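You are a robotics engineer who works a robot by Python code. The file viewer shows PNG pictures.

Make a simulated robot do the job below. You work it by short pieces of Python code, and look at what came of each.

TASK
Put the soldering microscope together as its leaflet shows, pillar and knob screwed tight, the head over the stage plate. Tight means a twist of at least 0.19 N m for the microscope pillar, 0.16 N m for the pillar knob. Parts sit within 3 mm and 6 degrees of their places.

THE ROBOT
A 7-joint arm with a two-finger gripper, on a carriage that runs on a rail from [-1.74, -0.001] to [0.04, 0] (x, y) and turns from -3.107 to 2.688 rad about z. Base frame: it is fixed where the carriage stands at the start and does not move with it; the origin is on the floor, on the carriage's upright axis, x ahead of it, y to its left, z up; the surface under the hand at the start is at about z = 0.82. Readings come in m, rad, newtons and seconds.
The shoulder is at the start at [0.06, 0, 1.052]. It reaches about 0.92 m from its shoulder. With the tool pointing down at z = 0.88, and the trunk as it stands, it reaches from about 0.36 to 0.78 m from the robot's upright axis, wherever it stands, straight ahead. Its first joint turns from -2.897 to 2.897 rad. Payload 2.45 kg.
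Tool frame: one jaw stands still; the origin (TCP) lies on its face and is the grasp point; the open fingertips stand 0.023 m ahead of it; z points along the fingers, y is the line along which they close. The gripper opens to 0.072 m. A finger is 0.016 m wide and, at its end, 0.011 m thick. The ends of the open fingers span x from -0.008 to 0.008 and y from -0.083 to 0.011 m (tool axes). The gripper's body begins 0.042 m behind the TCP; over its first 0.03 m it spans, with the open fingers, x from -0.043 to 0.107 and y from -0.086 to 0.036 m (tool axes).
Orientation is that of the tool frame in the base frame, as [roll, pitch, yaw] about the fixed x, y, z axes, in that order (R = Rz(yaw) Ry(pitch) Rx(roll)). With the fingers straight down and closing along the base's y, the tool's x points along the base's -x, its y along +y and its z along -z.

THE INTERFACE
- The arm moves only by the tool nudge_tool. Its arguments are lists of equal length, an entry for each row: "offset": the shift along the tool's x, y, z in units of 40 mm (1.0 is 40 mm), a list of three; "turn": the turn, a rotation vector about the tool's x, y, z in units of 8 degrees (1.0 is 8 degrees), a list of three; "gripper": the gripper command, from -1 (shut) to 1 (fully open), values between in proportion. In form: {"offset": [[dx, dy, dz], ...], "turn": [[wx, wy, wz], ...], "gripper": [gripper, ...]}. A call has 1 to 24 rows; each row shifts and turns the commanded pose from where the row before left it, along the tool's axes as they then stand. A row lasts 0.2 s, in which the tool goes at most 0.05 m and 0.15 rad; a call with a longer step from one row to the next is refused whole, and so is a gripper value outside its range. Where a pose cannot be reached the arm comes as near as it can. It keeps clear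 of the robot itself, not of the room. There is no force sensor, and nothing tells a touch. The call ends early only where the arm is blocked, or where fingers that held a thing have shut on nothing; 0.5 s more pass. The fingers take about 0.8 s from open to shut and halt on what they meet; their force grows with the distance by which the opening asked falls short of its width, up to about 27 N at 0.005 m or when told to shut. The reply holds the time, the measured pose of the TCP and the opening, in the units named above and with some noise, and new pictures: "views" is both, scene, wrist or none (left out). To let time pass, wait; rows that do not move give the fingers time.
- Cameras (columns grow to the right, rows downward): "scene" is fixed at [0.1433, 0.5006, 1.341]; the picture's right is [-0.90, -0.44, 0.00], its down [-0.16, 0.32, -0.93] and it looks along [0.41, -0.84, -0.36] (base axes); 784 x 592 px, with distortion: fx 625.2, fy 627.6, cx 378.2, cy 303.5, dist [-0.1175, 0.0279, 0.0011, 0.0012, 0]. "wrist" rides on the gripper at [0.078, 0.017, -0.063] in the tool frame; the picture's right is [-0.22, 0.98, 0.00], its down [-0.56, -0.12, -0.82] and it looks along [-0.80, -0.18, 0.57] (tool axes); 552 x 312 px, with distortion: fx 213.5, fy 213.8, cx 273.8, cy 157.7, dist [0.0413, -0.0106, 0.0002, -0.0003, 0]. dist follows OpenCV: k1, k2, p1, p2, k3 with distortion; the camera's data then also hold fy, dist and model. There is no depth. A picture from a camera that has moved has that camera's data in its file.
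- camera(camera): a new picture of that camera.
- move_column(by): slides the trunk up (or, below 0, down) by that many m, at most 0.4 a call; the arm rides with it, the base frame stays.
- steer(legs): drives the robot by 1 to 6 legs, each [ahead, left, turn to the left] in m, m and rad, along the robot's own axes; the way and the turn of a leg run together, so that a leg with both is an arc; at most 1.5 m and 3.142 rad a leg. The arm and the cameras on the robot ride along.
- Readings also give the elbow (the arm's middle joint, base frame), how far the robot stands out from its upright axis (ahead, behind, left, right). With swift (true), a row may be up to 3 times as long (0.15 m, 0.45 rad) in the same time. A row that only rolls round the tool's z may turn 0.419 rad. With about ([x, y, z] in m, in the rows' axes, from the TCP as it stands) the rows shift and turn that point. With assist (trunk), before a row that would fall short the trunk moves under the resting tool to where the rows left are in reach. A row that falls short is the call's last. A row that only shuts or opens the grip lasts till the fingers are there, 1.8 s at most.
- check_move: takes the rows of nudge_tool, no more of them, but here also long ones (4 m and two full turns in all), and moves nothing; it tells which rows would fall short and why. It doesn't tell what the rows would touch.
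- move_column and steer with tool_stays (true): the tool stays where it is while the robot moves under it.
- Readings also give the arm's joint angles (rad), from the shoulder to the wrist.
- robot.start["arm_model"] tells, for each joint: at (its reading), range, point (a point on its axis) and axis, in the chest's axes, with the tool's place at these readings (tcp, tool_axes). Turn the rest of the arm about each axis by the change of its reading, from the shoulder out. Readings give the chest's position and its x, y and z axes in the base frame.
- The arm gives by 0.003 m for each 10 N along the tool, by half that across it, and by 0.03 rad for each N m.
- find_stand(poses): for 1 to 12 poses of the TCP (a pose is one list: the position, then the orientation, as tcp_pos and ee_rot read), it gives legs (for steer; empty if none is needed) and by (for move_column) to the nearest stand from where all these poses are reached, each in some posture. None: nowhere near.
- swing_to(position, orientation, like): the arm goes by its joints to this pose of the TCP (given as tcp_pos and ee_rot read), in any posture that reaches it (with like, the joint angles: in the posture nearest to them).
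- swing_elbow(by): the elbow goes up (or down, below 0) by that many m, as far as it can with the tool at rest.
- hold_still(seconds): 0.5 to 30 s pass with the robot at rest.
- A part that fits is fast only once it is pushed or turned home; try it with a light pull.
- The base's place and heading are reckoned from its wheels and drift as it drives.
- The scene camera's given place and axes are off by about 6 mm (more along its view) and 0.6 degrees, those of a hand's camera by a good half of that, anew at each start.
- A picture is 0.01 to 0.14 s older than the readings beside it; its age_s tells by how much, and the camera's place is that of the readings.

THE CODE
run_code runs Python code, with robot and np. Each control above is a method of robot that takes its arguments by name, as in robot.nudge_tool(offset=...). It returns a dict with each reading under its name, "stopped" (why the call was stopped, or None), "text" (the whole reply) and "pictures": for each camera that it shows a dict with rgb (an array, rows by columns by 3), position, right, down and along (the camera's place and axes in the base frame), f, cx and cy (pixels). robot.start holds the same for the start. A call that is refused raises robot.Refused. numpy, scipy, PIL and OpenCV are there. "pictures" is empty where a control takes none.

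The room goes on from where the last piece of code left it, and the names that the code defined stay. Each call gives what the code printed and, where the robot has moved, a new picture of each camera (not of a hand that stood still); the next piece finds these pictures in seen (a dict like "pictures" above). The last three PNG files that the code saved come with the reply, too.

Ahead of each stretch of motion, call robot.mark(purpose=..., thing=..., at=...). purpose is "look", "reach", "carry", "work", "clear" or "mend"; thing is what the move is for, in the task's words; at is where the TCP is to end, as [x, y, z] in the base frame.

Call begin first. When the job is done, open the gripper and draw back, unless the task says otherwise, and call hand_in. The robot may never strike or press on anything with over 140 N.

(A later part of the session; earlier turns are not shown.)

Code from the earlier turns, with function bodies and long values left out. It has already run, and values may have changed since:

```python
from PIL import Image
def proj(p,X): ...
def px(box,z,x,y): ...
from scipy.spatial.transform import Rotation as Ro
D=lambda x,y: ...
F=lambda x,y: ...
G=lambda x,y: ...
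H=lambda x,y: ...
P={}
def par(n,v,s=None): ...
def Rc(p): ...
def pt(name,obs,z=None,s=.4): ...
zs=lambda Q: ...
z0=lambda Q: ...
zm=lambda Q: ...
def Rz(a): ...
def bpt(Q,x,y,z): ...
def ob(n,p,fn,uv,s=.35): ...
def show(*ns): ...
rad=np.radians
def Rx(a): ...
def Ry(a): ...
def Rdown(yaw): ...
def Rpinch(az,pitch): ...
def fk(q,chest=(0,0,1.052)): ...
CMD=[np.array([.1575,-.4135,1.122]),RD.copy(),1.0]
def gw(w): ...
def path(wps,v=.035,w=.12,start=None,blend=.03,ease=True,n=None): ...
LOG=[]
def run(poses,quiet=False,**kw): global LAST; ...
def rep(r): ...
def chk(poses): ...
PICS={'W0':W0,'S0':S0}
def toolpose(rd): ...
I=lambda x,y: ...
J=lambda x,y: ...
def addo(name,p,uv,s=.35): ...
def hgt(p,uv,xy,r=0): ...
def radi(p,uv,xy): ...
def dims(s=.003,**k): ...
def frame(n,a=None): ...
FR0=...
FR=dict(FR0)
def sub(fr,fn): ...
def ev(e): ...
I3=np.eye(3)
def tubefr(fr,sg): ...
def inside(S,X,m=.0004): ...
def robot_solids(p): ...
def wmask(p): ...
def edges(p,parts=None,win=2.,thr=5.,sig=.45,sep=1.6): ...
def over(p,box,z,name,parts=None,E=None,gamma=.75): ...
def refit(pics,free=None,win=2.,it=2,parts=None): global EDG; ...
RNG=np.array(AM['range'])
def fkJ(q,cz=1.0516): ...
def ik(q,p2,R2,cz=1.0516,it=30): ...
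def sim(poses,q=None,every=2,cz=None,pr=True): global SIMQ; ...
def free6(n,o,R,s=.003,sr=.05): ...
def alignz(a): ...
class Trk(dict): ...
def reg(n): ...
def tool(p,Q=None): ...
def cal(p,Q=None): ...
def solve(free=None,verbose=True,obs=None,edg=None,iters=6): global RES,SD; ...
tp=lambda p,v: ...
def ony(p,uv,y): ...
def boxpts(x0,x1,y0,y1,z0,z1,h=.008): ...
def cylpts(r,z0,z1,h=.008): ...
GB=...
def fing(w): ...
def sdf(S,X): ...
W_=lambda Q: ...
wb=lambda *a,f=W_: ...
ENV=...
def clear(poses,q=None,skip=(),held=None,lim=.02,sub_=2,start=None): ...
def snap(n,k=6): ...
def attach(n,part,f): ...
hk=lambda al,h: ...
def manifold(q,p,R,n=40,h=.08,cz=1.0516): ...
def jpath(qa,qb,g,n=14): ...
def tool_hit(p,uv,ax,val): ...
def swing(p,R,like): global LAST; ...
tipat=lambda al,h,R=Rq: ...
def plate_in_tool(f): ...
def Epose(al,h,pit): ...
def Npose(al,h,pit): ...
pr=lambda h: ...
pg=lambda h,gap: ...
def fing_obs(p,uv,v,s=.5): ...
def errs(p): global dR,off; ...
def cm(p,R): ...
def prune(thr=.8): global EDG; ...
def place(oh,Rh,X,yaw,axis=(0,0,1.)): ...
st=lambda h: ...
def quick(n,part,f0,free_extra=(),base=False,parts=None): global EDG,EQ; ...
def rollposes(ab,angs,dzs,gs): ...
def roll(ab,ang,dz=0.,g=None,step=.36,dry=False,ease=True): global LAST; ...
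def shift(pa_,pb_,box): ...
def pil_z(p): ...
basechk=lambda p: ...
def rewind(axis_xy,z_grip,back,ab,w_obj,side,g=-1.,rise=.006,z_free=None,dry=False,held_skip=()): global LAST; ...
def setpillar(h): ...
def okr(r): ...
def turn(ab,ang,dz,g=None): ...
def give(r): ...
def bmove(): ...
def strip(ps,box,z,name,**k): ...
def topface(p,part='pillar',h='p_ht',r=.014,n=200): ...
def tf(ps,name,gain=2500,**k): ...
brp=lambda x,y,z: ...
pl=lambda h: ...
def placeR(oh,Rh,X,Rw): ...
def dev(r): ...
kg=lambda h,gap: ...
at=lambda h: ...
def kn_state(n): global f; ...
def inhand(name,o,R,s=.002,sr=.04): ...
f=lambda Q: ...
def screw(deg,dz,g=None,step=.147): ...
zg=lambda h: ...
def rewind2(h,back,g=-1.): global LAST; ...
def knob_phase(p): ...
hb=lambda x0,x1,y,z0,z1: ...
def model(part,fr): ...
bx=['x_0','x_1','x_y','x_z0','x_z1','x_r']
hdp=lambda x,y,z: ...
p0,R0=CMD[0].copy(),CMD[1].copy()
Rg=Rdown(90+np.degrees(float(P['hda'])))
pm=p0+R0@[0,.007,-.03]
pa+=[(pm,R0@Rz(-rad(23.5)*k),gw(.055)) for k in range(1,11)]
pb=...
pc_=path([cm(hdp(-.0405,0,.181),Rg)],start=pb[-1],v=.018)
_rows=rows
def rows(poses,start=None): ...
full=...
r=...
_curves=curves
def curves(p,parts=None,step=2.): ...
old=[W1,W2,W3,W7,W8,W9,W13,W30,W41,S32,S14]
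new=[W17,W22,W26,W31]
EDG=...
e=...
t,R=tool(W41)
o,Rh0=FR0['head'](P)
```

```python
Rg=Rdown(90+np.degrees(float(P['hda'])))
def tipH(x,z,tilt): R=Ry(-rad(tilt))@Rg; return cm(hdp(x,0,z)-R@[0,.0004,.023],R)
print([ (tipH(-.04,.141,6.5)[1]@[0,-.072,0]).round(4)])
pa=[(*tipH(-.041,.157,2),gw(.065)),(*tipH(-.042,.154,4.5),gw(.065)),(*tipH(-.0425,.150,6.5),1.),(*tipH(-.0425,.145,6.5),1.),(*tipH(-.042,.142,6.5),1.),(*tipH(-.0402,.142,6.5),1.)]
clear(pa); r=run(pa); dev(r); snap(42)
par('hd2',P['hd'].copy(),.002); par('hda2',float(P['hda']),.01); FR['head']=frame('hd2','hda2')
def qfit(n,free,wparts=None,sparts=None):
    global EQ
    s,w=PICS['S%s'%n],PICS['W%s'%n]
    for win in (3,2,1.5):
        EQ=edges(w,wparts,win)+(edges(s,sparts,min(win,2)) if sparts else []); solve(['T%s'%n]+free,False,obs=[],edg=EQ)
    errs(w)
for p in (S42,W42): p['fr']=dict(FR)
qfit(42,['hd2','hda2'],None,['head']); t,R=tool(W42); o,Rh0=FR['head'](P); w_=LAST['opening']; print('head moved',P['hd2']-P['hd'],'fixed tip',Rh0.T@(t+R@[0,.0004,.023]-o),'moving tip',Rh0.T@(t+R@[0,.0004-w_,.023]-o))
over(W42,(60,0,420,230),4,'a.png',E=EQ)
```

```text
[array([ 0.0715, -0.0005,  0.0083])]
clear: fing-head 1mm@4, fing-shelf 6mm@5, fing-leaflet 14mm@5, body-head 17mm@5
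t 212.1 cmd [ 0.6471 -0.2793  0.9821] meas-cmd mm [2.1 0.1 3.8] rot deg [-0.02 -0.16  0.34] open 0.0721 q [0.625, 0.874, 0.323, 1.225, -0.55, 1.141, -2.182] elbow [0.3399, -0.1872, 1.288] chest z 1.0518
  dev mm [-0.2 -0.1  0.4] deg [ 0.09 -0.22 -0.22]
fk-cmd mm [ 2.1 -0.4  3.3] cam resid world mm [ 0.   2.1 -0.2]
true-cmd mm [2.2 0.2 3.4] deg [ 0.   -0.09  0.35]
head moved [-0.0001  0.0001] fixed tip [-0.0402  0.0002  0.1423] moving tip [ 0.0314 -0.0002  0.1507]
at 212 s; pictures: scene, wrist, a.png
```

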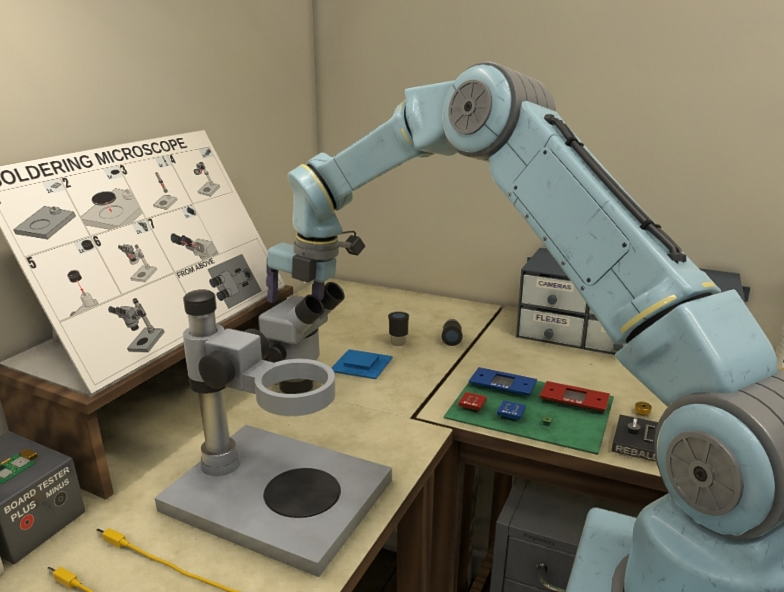

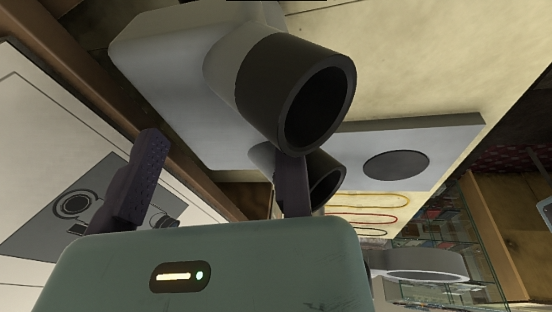

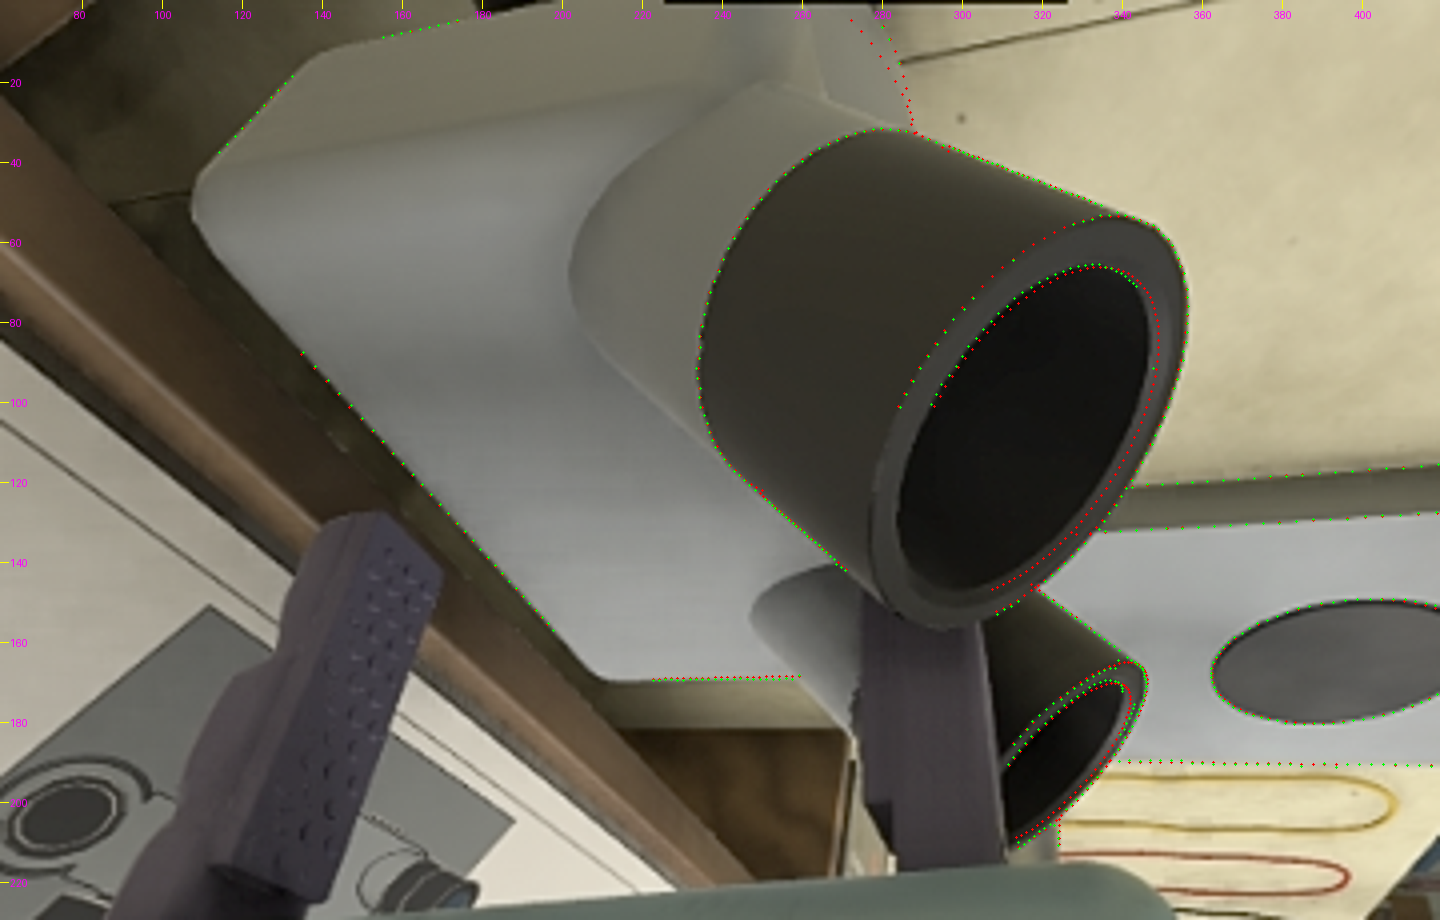

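```python
def headrel(n):
    snap(n); qfit(n,['hd2','hda2'],None,['head']); t,R=tool(PICS['W%s'%n]); o,Rh0=FR['head'](P); w_=LAST['opening']
    sh=shift(S32,PICS['S%s'%n],(330,283,350,312)); print('head moved',P['hd2']-P['hd'],sh,'fixed tip',Rh0.T@(t+R@[0,.0004,.023]-o),'moving tip',Rh0.T@(t+R@[0,.0004-w_,.023]-o)); return np.abs(sh[0]).max()
r=run([(*tipH(-.0405,.1415,4),1.),(*tipH(-.0408,.141,1.5),1.),(*tipH(-.041,.139,0),1.)]); dev(r)
if headrel(43)<.6:
    pa=[(*tipH(-.041,z,0),1.) for z in (.135,.129,.1245,.1225)]; clear(pa); r=run(pa); dev(r); headrel(44)
n=max(int(k[1:]) for k in PICS); over(PICS['W%d'%n],(40,0,420,240),3.8,'a.png',E=EQ)
```

```text
t 213.7 cmd [ 0.649  -0.2795  0.9789] meas-cmd mm [ 2.5 -0.7  2.6] rot deg [ 0.29 -0.05  0.51] open 0.0721 q [0.574, 0.932, 0.279, 1.098, -0.625, 1.351, -2.262] elbow [0.3571, -0.1793, 1.263] chest z 1.0518
  dev mm [ 0.3 -0.8 -0.7] deg [0.21 0.06 0.23]
fk-cmd mm [ 2.5 -0.6  2.9] cam resid world mm [0.2 0.5 1.1]
true-cmd mm [ 2.3 -0.8  3.2] deg [0.21 0.01 0.6 ]
head moved [-0.0001  0.0002] (array([ 0.02, -0.06]), 0.999) fixed tip [-0.0408 -0.001   0.1387] moving tip [ 0.0313 -0.0008  0.1386]
clear: fing-head -1mm@3, body-head 1mm@3, fing-shelf 3mm@1, fing-leaflet 11mm@1
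t 214.8 cmd [ 0.6488 -0.2786  0.9627] meas-cmd mm [ 2.1 -0.6  3. ] rot deg [ 0.21 -0.02  0.46] open 0.0721 q [0.572, 0.946, 0.276, 1.121, -0.616, 1.302, -2.229] elbow [0.3634, -0.1818, 1.2637] chest z 1.0518
  dev mm [ 0.1  0.3 -0.2] deg [-0.06 -0.03 -0.12]
fk-cmd mm [ 2.9 -0.4  3. ] cam resid world mm [ 0.   0.8 -1.3]
true-cmd mm [ 2.9 -0.3  2.8] deg [0.21 0.04 0.44]
head moved [-0.  0.] (array([ 0.08, -0.01]), 0.997) fixed tip [-0.0404  0.0006  0.1222] moving tip [0.0317 0.0002 0.1221]
at 215 s; pictures: scene, wrist, a.png
```

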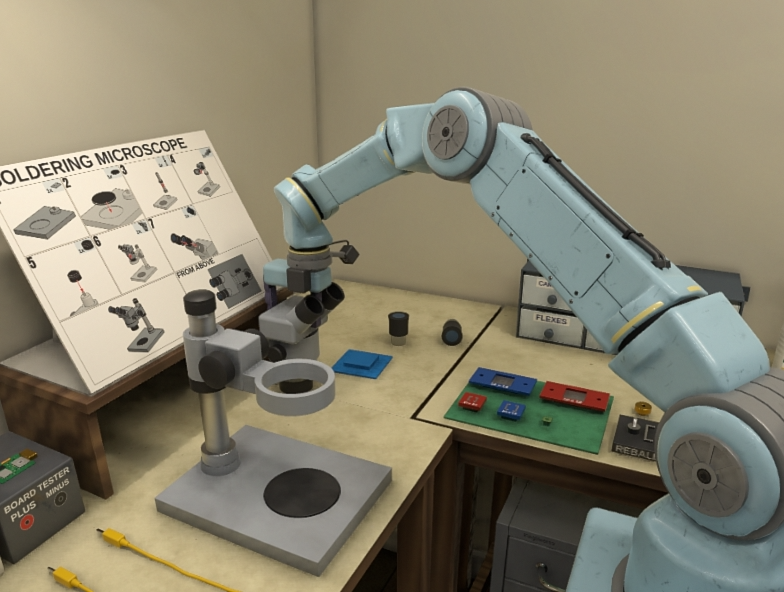

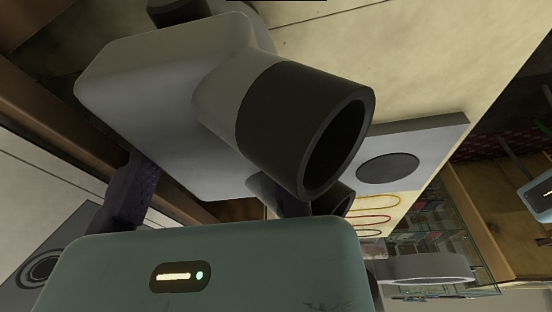

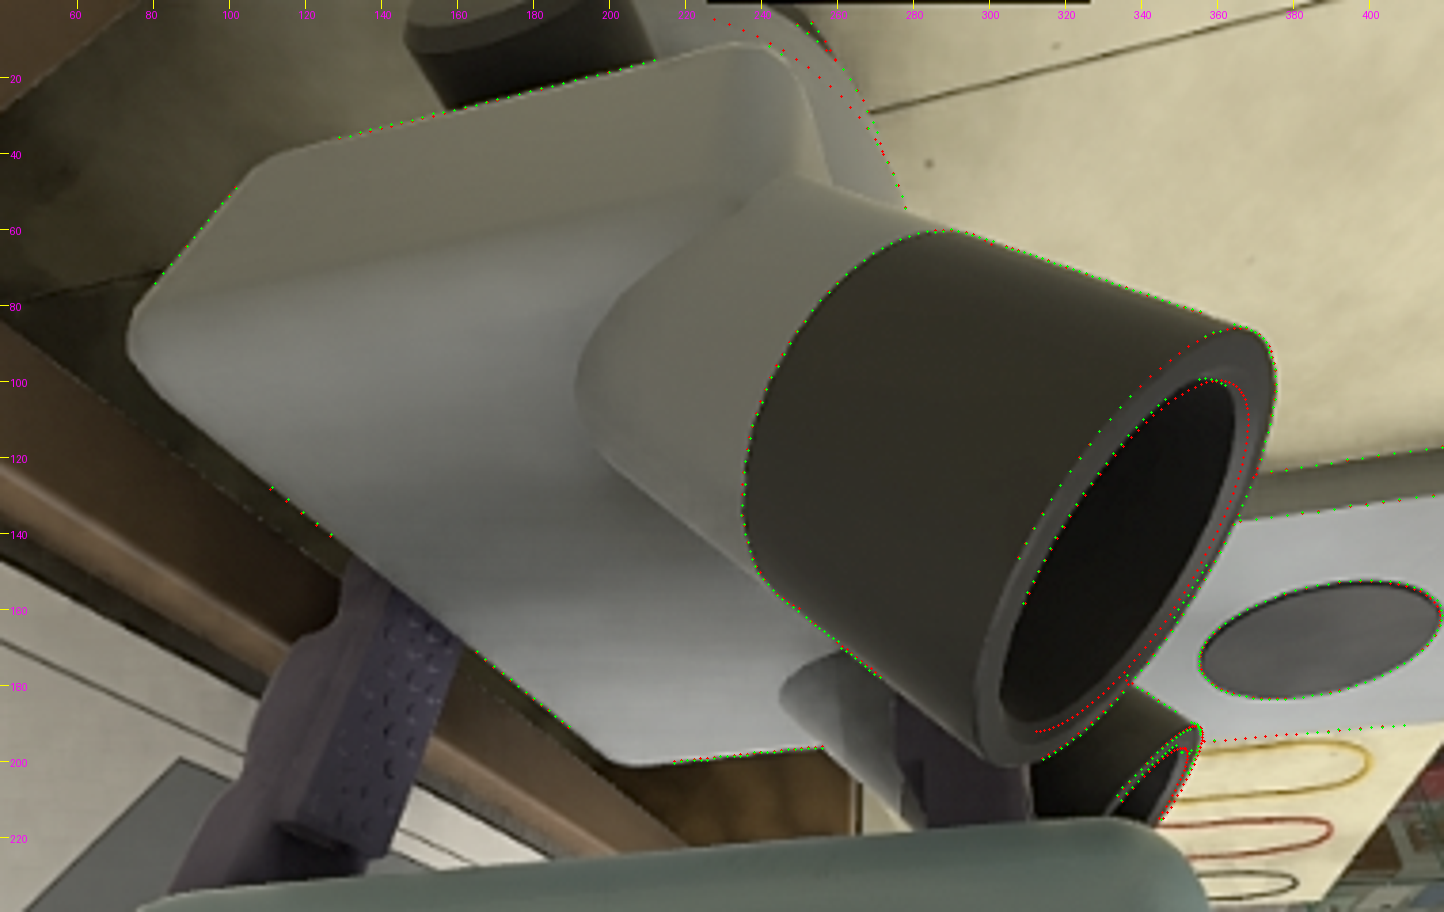

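```python
r=run([(CMD[0],CMD[1],-1.)]); 
o,R=FR['head'](P); t,Rt=tool(W44); oh,Rh=Rt.T@(o-t),Rt.T@R; FR['head']=None
held=oh+np.r_[cylpts(.0285,0,.025),cylpts(.038,.035,.061),cylpts(.043,.061,.107),boxpts(-.04,.03,-.053,.053,.107,.147),boxpts(-.016,.016,-.058,.058,.068,.1),boxpts(-.08,-.04,-.051,.051,.15,.186)]@Rh.T
ringc=lambda h=0:FR['bracket'](P)[0]+FR['bracket'](P)[1]@np.array([-P['r_d'],0,P['r_H']+h]); print(ringc(),bpt(P,-P['b_d'],0,0))
robot.mark(purpose='carry',thing='microscope head',at=placeR(oh,Rh,ringc(-P['h_z1']),I3)[0].tolist())
if abs(r['opening']-.07)<.0012:
    pa=path([(CMD[0]+[-.002,0,.012],),(CMD[0]+[-.04,.005,.05],)],v=.02,blend=.01); clear(pa,held=held); r=run(pa); dev(r); snap(45); f=quick(45,'head',lambda Q:(oh,Rh)); print(oh*1000); print(f(P)[1])
    oh,Rh=f(P); tg=cm(*placeR(oh,Rh,ringc(.012),Rz(float(P['ba']))))
    pa=path([(np.array([.52,-.22,1.13]),),(tg[0]+[0,-.085,.012],tg[1]),(tg[0]+[0,0,.004],),(tg[0]-[0,0,.022],)],v=.032,blend=.025); sim(pa,every=4); clear(pa,held=held,sub_=3,lim=.03)
```

```text
t 215.8 cmd [ 0.6488 -0.2786  0.9627] meas-cmd mm [ 2.5 -0.5  3.2] rot deg [0.21 0.1  0.46] open 0.0697 q [0.571, 0.948, 0.276, 1.117, -0.618, 1.307, -2.231] elbow [0.3608, -0.1806, 1.2597] chest z 1.0518
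[ 0.5156 -0.0265  1.0033] [ 0.5152 -0.0246  0.8204]
clear: held-table 1mm@0, fing-shelf 6mm@0, held-shelf 7mm@0, fing-leaflet 14mm@0
t 217.6 cmd [ 0.6088 -0.2736  1.0127] meas-cmd mm [ 2.6 -0.2  1. ] rot deg [0.1  0.22 0.41] open 0.0697 q [0.62, 0.792, 0.29, 1.283, -0.597, 1.299, -2.239] elbow [0.3246, -0.1755, 1.3094] chest z 1.0518
  dev mm [-0.3 -0.5 -1.1] deg [-0.11  0.2  -0.04]
fk-cmd mm [ 2.5 -1.3  2.5] cam resid world mm [ 0.2  2.2 -0.4]
true-cmd mm [ 2.3 -0.7  2. ] deg [0.21 0.29 0.44]
head in hand [  0.  -39.8 145.3] [ 0.002  0.001 -1.   ] world [ 0.6502 -0.2743  0.8691] [ 0.004 -0.002  1.   ]
[  0.3769 -40.0936 145.1426]
[[-0.004  -1.      0.0022]
 [-1.      0.004   0.0013]
 [-0.0013 -0.0022 -1.    ]]
0 [ 0.63  0.75  0.29  1.34 -0.58  1.28 -2.22] step 0.06 elbow [ 0.31 -0.17  1.32]  
4 [ 0.67  0.47  0.33  1.55 -0.55  1.35 -2.25] step 0.07 elbow [ 0.24 -0.13  1.4 ]  
8 [ 0.62  0.24  0.39  1.75 -0.49  1.37 -2.15] step 0.05 elbow [ 0.18 -0.06  1.44]  
12 [ 0.46  0.19  0.47  1.87 -0.46  1.3  -1.88] step 0.07 elbow [ 0.17 -0.03  1.44]  
13 [ 0.46  0.2   0.47  1.9  -0.46  1.25 -1.85] step 0.05 elbow [ 0.17 -0.04  1.44]  
max step 0.08, margin 0.67
clear: held-bracket 8mm@13
at 218 s; pictures: scene, wrist
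```

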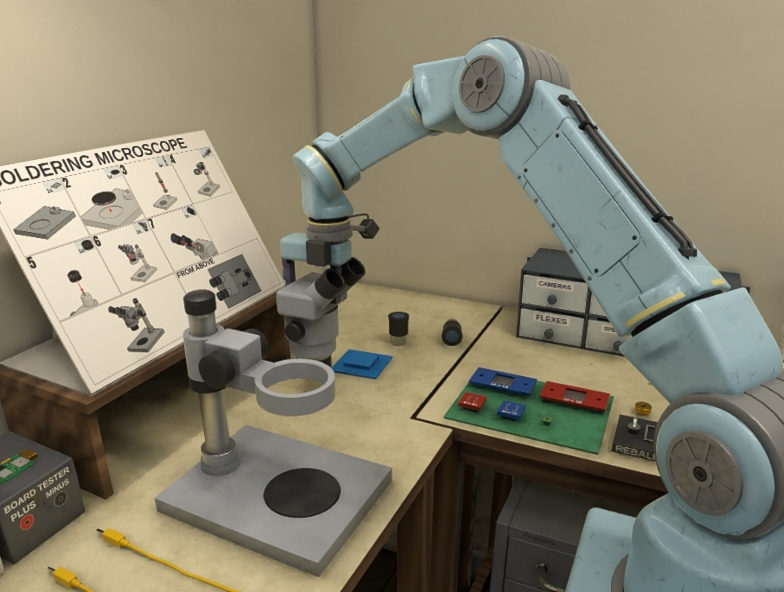

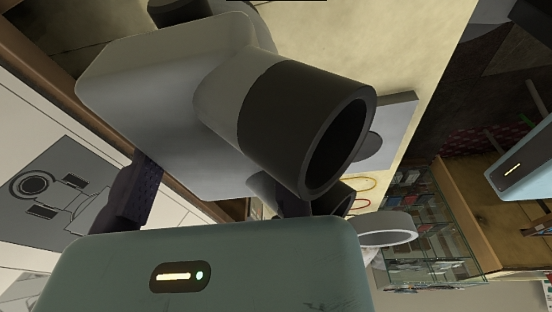

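```python
r=run(pa); dev(r); snap(46); f=inhand('hdH',oh,Rh,.001,.01); attach(46,'head',f)
refit([W46],win=3,it=1); refit([W46],win=2,it=1); refit([S46],win=2,it=2,parts=['bracket','pillar','head']); prune(); solve(); errs(W46)
print(f(P)); o,R=W46['fr']['head'](P); print('barrel foot rel ring centre',(o+R[:,2]*P['h_zc']-ringc())*1000,R); print(FR['bracket'](P)[1]); show('h_r1','r_Ri')
over(W46,(40,0,520,240),3,'a.png',E=EDG); over(S46,(230,290,370,430),8,'b.png',E=EDG)
```

```text
t 220.9 cmd [ 0.4735 -0.0254  1.1367] meas-cmd mm [ 1.1 -2.7  1.8] rot deg [-0.01  0.02  0.57] open 0.0697 q [0.452, 0.201, 0.452, 1.892, -0.452, 1.257, -1.878] elbow [0.1684, -0.0362, 1.4437] chest z 1.0518
  dev mm [-1.4 -1.5  0.1] deg [-0.14 -0.24  0.14]
fk-cmd mm [ 0.9 -1.6  2.3] cam resid world mm [0.7 0.7 0. ]
rms 0.52 n 18401 it 5
rms 0.52 n 18377 it 5
rms 0.53 n 19228 it 5
rms 0.52 n 19227 it 5
rms 0.52 n 19115 it 5
true-cmd mm [ 0.9 -1.8  3. ] deg [ 0.08 -0.    0.57]
(array([-0.    , -0.0398,  0.1454]), array([[-0.004 , -1.    ,  0.0025],
       [-1.    ,  0.004 ,  0.0009],
       [-0.0009, -0.0025, -1.    ]]))
barrel foot rel ring centre [-0.9841 -1.2738 26.4164] [[ 1.     -0.0038 -0.0048]
 [ 0.0038  1.      0.0021]
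 [ 0.0048 -0.0021  1.    ]]
[[ 0.9998 -0.0157 -0.0074]
 [ 0.0157  0.9999 -0.001 ]
 [ 0.0074  0.0009  1.    ]]
h_r1 0.0381 +- 0.0
r_Ri 0.0384 +- 0.0
at 221 s; pictures: scene, wrist, a.png, b.png
```

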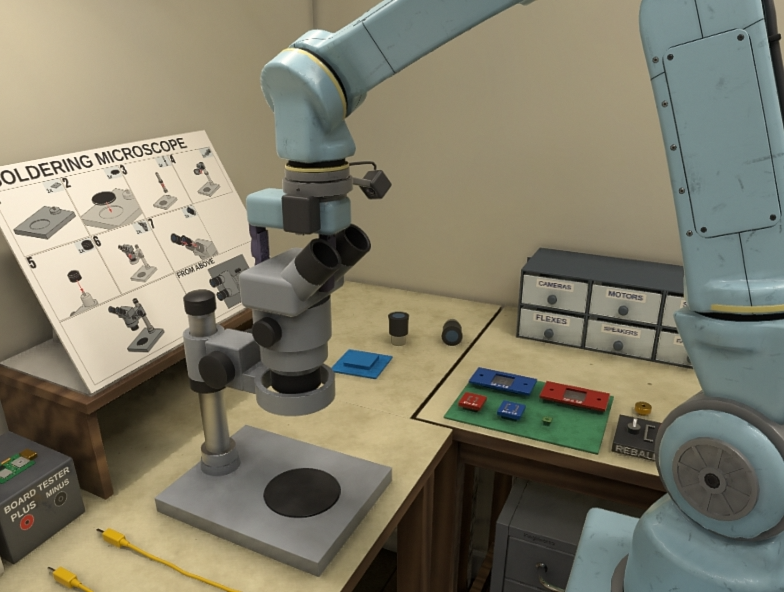

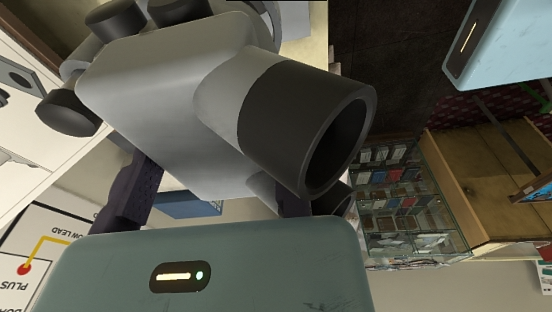

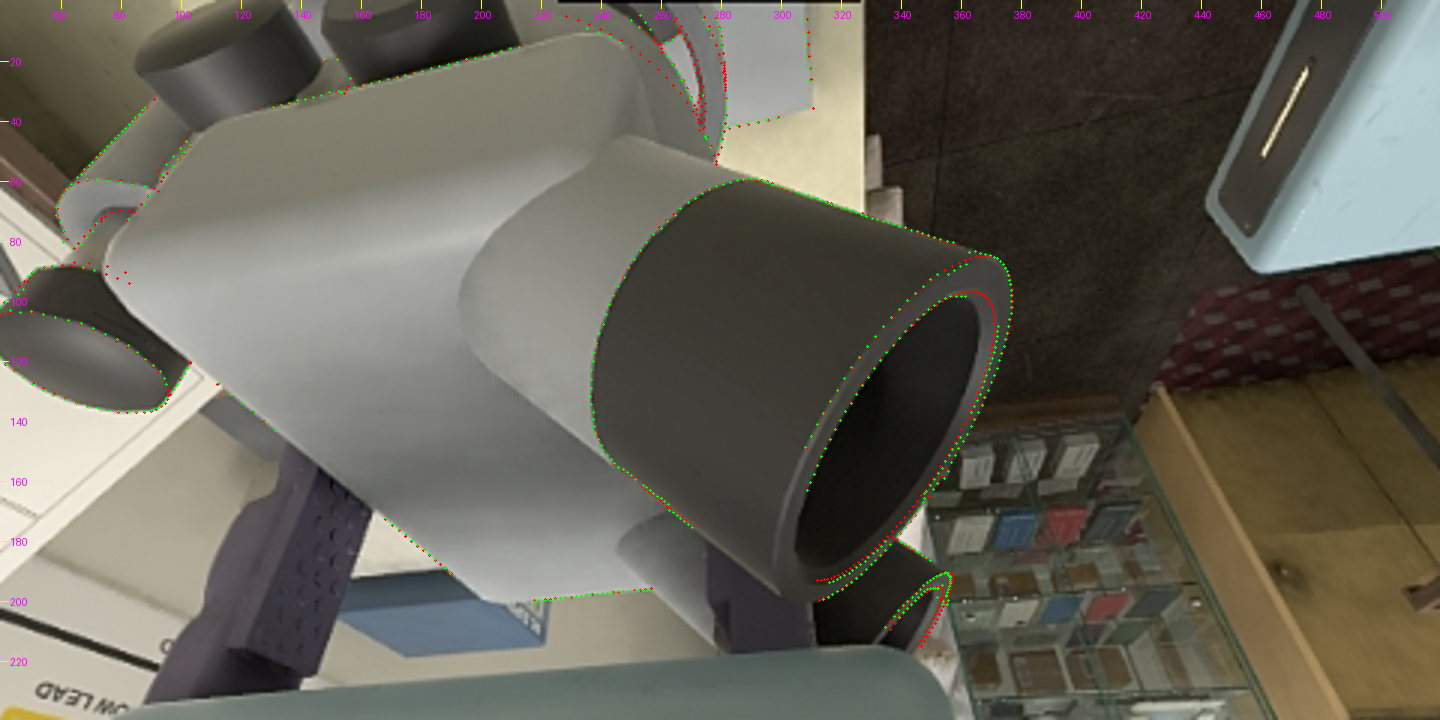

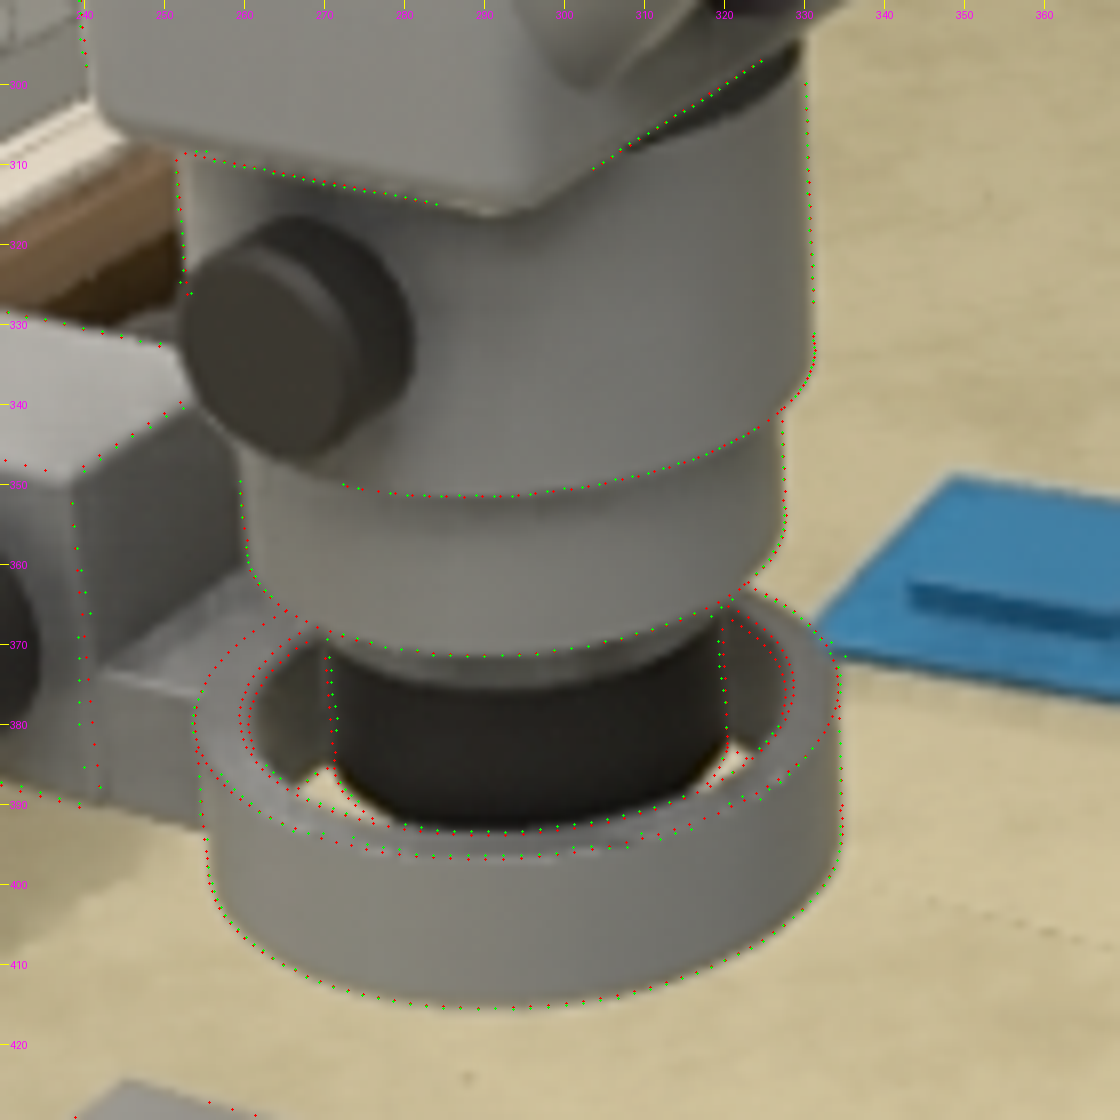

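```python
oh,Rh=f(P); Rb=FR['bracket'](P)[1]; Rw=alignz(Rb[:,2])@Rz(float(P['ba'])); z1=float(P['h_z1']); dy=float(bpt(P,-P['b_d'],0,0)[1]-ringc()[1]); print(dy)
at=lambda h,y=0:cm(*placeR(oh,Rh,ringc(h-z1)+[0,y,0],Rw))   # h: shoulder above the ring
r=run(path([at(.033)],v=.01)+[(*at(h),-1.) for h in (.029,.025,.021)]); e,a=dev(r)
if e[2]<2.5: r=run([(*at(h),-1.) for h in (.017,.012,.007)]); e,a=dev(r)
if e[2]<2.5: r=run([(*at(.003,dy*.6),-1.),(*at(.001,dy+.0004),-1.),(*at(-.002,dy+.0004),-1.),(*at(-.0045,dy),-1.)]); e,a=dev(r)
o,R=FR['bracket'](P); FR['bracket']=free6('brG',o,Rz(-.012)@R,.0005,.015)
snap(47); f=inhand('hdH2',oh,Rh,.001,.01); attach(47,'head',f); qfit(47,['brG_o','brG_a','hdH2_o','hdH2_a'],None,['bracket','head'])
o,R=W47['fr']['head'](P); print('shoulder rel ring',(o+R[:,2]*z1-ringc())*1000,R); print('ring rel plate',ringc()-bpt(P,-P['b_d'],0,0),FR['bracket'](P)[1]); basechk(S47)
over(S47,(170,260,390,440),6.5,'b.png',E=EQ)
```

```text
0.0019979110320373465
t 222.4 cmd [ 0.4743 -0.0243  1.105 ] meas-cmd mm [ 1.5 -1.7  2.3] rot deg [-0.19  0.16  0.7 ] open 0.0697 q [0.438, 0.236, 0.445, 1.951, -0.44, 1.145, -1.813] elbow [0.185, -0.039, 1.4425] chest z 1.0518
  dev mm [ 0.4  0.  -0.4] deg [-0.24  0.15  0.08]
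t 223.5 cmd [ 0.4744 -0.0243  1.091 ] meas-cmd mm [ 1.9 -1.5  2.8] rot deg [-0.19  0.16  0.7 ] open 0.0697 q [0.431, 0.255, 0.442, 1.974, -0.438, 1.098, -1.787] elbow [0.1898, -0.0436, 1.4355] chest z 1.0518
  dev mm [ 0.6  0.5 -0.1] deg [-0.25  0.17  0.17]
t 224.4 cmd [ 0.4745 -0.0223  1.0795] meas-cmd mm [ 0.8 -2.4  7. ] rot deg [-0.07 -0.18  0.7 ] open 0.0697 q [0.426, 0.264, 0.44, 1.99, -0.433, 1.063, -1.766] elbow [0.1941, -0.042, 1.4378] chest z 1.0521
  dev mm [-0.1 -0.4  3.8] deg [-0.16 -0.14  0.13]
fk-cmd mm [ 0.7 -2.1  6.6] cam resid world mm [ 0.8 -0.5 -0.6]
true-cmd mm [ 0.4 -1.8  7.5] deg [-0.18 -0.12  0.66]
shoulder rel ring [-0.0133 -0.0851  0.255 ] [[ 0.9999 -0.005  -0.011 ]
 [ 0.0051  1.      0.0052]
 [ 0.011  -0.0053  0.9999]]
ring rel plate [ 0.0003 -0.0003  0.183 ] [[ 1.     -0.0016 -0.0074]
 [ 0.0017  1.      0.0071]
 [ 0.0073 -0.0071  0.9999]]
base corners px (array([-0.02, -0.37]), 0.966) (array([ 0.17, -0.21]), 0.984)
at 224 s; pictures: scene, wrist, b.png
```

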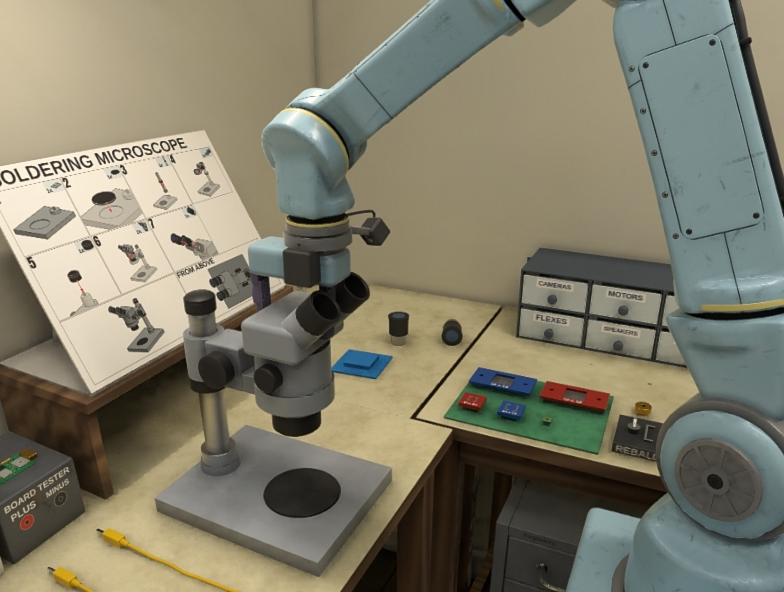

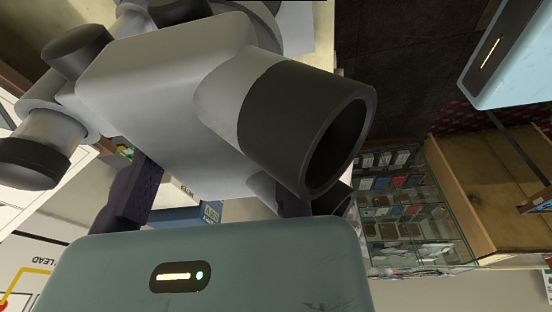

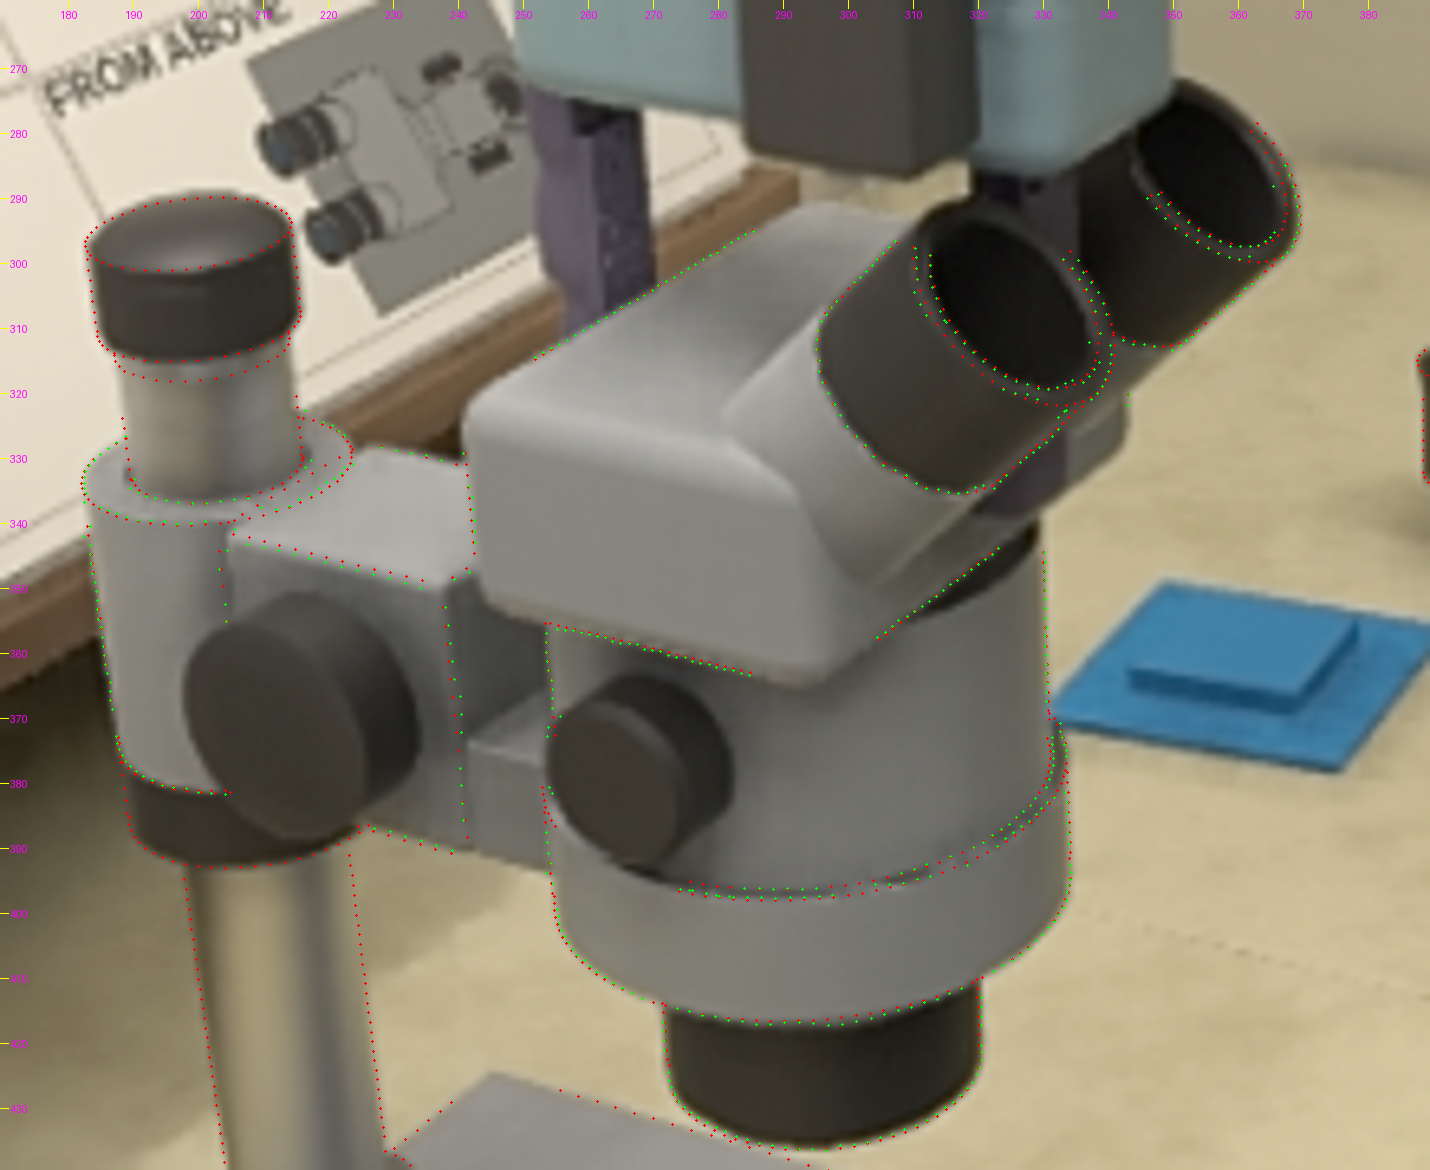

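```python
import inspect
print({k:(v.min(0).round(3),v.max(0).round(3)) for k,v in GB.items()})
print(ENV.keys()); print(RNG)
print({k:np.round(v,4) for k,v in P.items() if k.startswith('e') or k.startswith('h_')})
```

```text
{'body': (array([-0.043, -0.086, -0.085]), array([ 0.024,  0.036, -0.042])), 'cam': (array([ 0.072, -0.002, -0.095]), array([ 0.107,  0.036, -0.053])), 'wrist': (array([-0.048, -0.048, -0.22 ]), array([ 0.048,  0.048, -0.075]))}
dict_keys(['table', 'drawers', 'stencils', 'reball', 'shelf', 'leaflet'])
[[-2.8623  2.8623]
 [-1.4661  2.0595]
 [-2.5656  2.5656]
 [ 0.0349  2.5656]
 [-2.8623  2.8623]
 [-2.8623  2.8623]
 [-3.002   3.002 ]]
{'eye1 top': array([ 0.5249, -0.3733,  0.8776]), 'eye2 top': array([ 0.6071, -0.5153]), 'e1': array([ 0.5248, -0.3731]), 'e2': array([ 0.607 , -0.5153]), 'e_rb': np.float64(0.015), 'e_hb': np.float64(0.0214), 'e_r': np.float64(0.0189), 'e_h': np.float64(0.0574), 'e_rt': np.float64(0.0205), 'e_rl': np.float64(0.0119), 'h_r0': np.float64(0.0284), 'h_z0': np.float64(0.0253), 'h_r1': np.float64(0.0381), 'h_z1': np.float64(0.0615), 'h_r2': np.float64(0.0431), 'h_z2': np.float64(0.108), 'h_tx': np.float64(0.0659), 'h_ty': np.float64(0.032), 'h_tz': np.float64(0.1735), 'h_tr': np.float64(0.0188), 'h_ti': np.float64(0.0158), 'h_tl': np.float64(0.0257), 'h_ta': np.float64(0.7812), 'e1L_o': array([ 0.5823, -0.4526,  0.8377]), 'e1L_a': array([-0.0778,  0.0216, -0.0124]), 'e_ch': np.float64(0.0015), 'h_zc': np.float64(0.0354), 'e1H_o': array([ 0.0026, -0.0568,  0.0093]), 'e1H_a': array([-0.0362, -0.0109, -0.0026]), 'e1M_o': array([ 0.5278, -0.6022,  0.8373]), 'e1M_a': array([-0.0028, -0.004 ,  0.0009])}
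at 224 s; pictures: none, as the robot has not moved
```

```python
s=robot.camera(camera='scene')['pictures']['scene']['rgb']; w=robot.camera(camera='wrist')['pictures']['wrist']['rgb']
Image.fromarray(s).resize((1568,1184),Image.LANCZOS).save('a.png'); Image.fromarray(w).resize((1104,624),Image.LANCZOS).save('b.png')
print(LAST['text'])
```

```text
clock: 224.4
tcp_pos: [0.4753, -0.0247, 1.0865]
ee_rot: [-3.132, -0.004, -1.571]
opening: 0.0697
joint angles: [0.426, 0.264, 0.44, 1.99, -0.433, 1.063, -1.766]
elbow: [0.1941, -0.042, 1.4378]
joints allow a turn about the tool's z of: [5.061, -1.745]
trunk travel left (down, up): [-0.535, 0.055]
robot x, y, heading: [0.002, 0.0025, 0.003]
stands out: [0.558, 1.95, 0.218, 0.218]
chest position: [0.0004, 0.0002, 1.0521]
chest axes: [[1.0, 0.0, 0.0001], [0.0, 1.0, 0.0001], [-0.0001, -0.0001, 1.0]]
at 224 s; pictures: a.png, b.png
```

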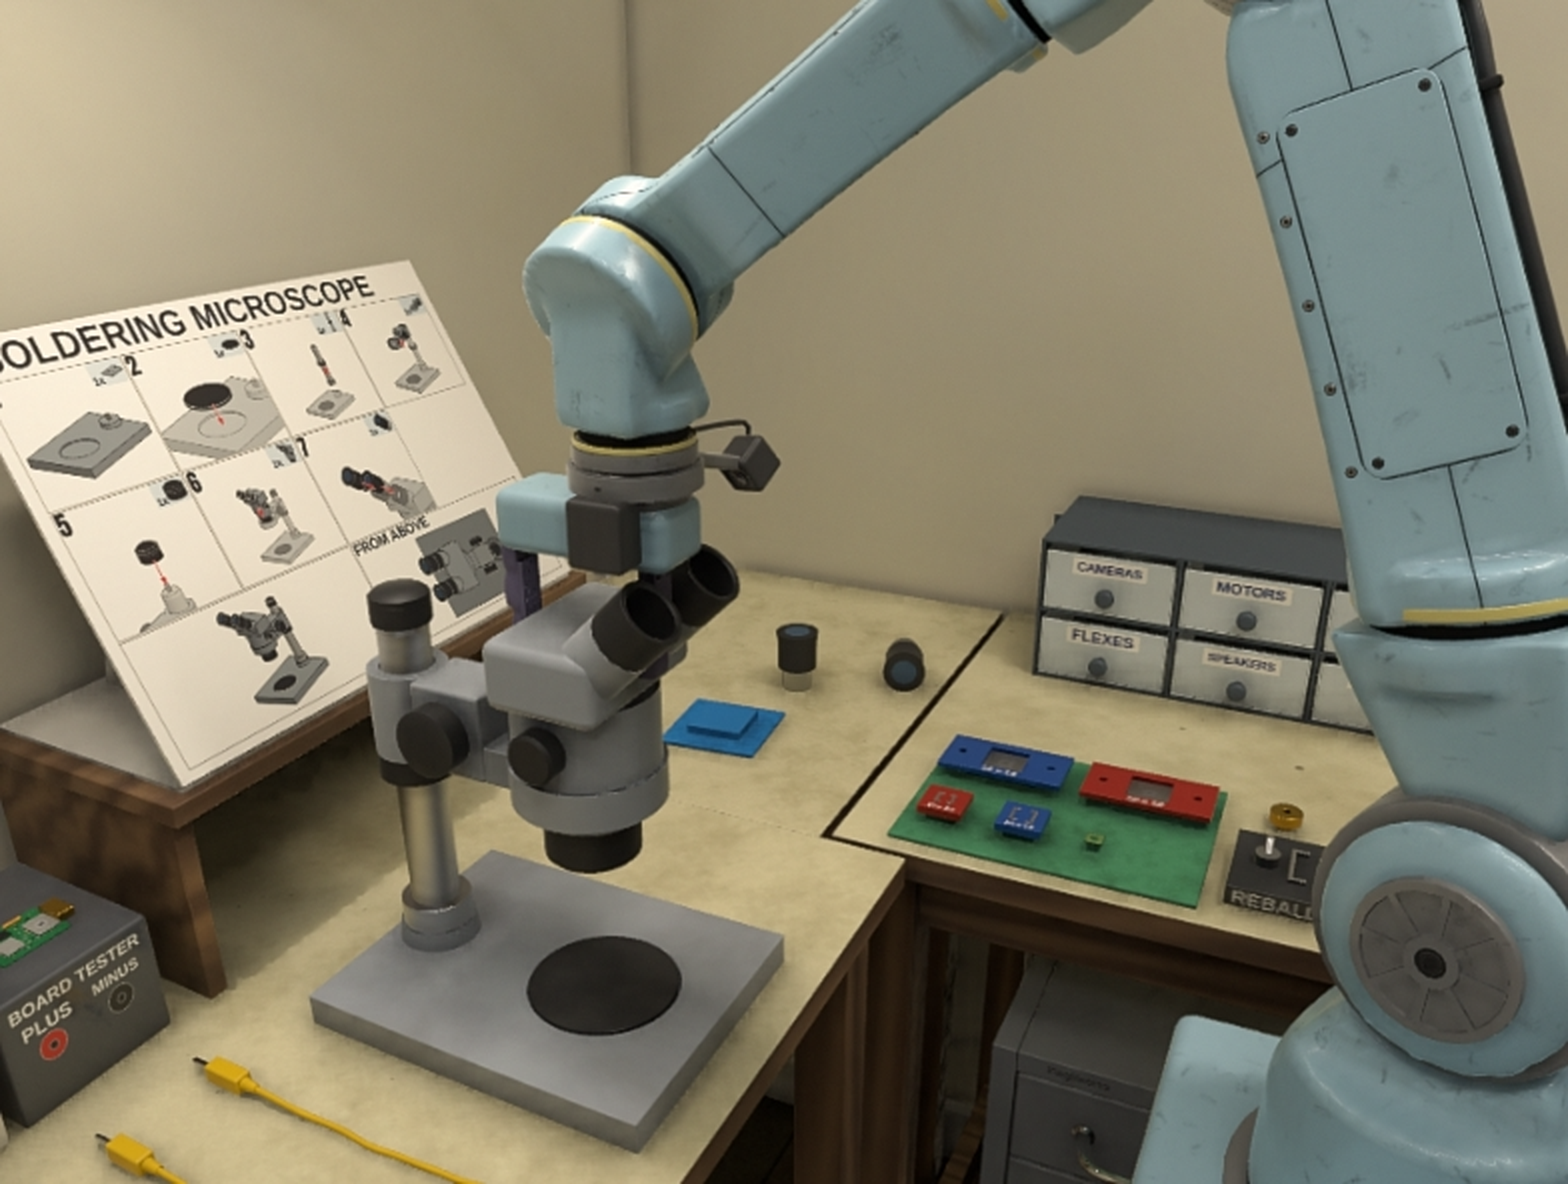

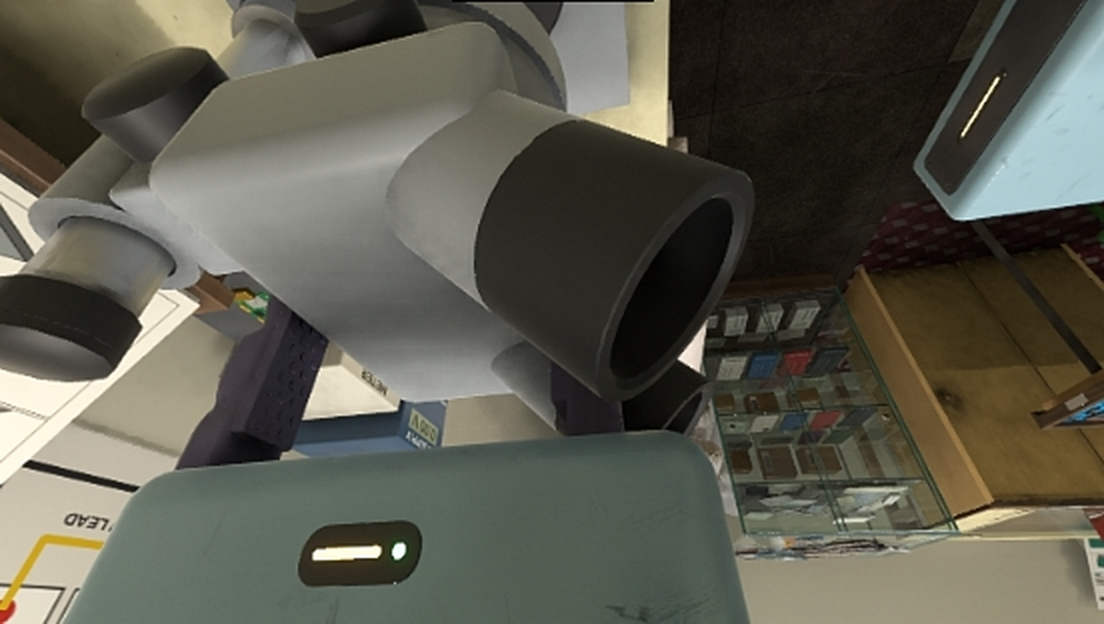

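```python
o47,R47=W47['fr']['head'](P); t47,Rt47=tool(W47); print(o47,t47)
robot.mark(purpose='work',thing='head',at=(t47+[0,0,.001]).tolist())
p0=CMD[0].copy()
r=run([(p0+[0,0,.003],CMD[1],-1),(p0+[0,0,.0058],CMD[1],-1)]); t,R=toolpose(r); print('moved mm',((t-t47)*1000).round(2))
snap(48); t,R=tool(W48); print('moved mm',((t-t47)*1000).round(2),np.degrees(Ro.from_matrix(R@Rt47.T).as_rotvec()).round(2))
for c,r_ in LOG[-8:]:
    t_,R_=toolpose(r_); print(r_['clock'],c[0],((t_-c[0])*1000).round(1),t_)
```

```text
[ 0.5161 -0.0251  0.942 ] [ 0.4749 -0.0241  1.087 ]
t 225.0 cmd [ 0.4745 -0.0223  1.0853] meas-cmd mm [ 1.  -2.5  1.5] rot deg [-0.07 -0.07  0.7 ] open 0.0697 q [0.428, 0.262, 0.442, 1.988, -0.433, 1.068, -1.77] elbow [0.1941, -0.042, 1.4378] chest z 1.0516
moved mm [ 0.7  -0.44 -0.06]
fk-cmd mm [ 1.2 -2.   1.7] cam resid world mm [ 0.5 -0.9 -1.2]
moved mm [ 0.7  -0.44 -0.06] [0.11 0.04 0.07]
214.8 [ 0.6488 -0.2786  0.9627] [ 2.5 -0.5  3. ] [ 0.6513 -0.2791  0.9657]
215.8 [ 0.6488 -0.2786  0.9627] [ 2.8 -0.4  3.1] [ 0.6516 -0.2789  0.9657]
217.6 [ 0.6088 -0.2736  1.0127] [ 2.6 -0.8  1.7] [ 0.6114 -0.2743  1.0144]
220.9 [ 0.4735 -0.0254  1.1367] [ 1.  -2.2  2.1] [ 0.4745 -0.0275  1.1387]
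222.4 [ 0.4743 -0.0243  1.105 ] [ 1.3 -1.8  2.6] [ 0.4755 -0.0262  1.1076]
223.5 [ 0.4744 -0.0243  1.091 ] [ 1.5 -1.4  2.8] [ 0.4759 -0.0257  1.0938]
224.4 [ 0.4745 -0.0223  1.0795] [ 0.8 -2.3  6.8] [ 0.4752 -0.0246  1.0863]
225.0 [ 0.4745 -0.0223  1.0853] [ 1.1 -2.2  1.6] [ 0.4756 -0.0245  1.0869]
at 225 s; pictures: scene, wrist
```

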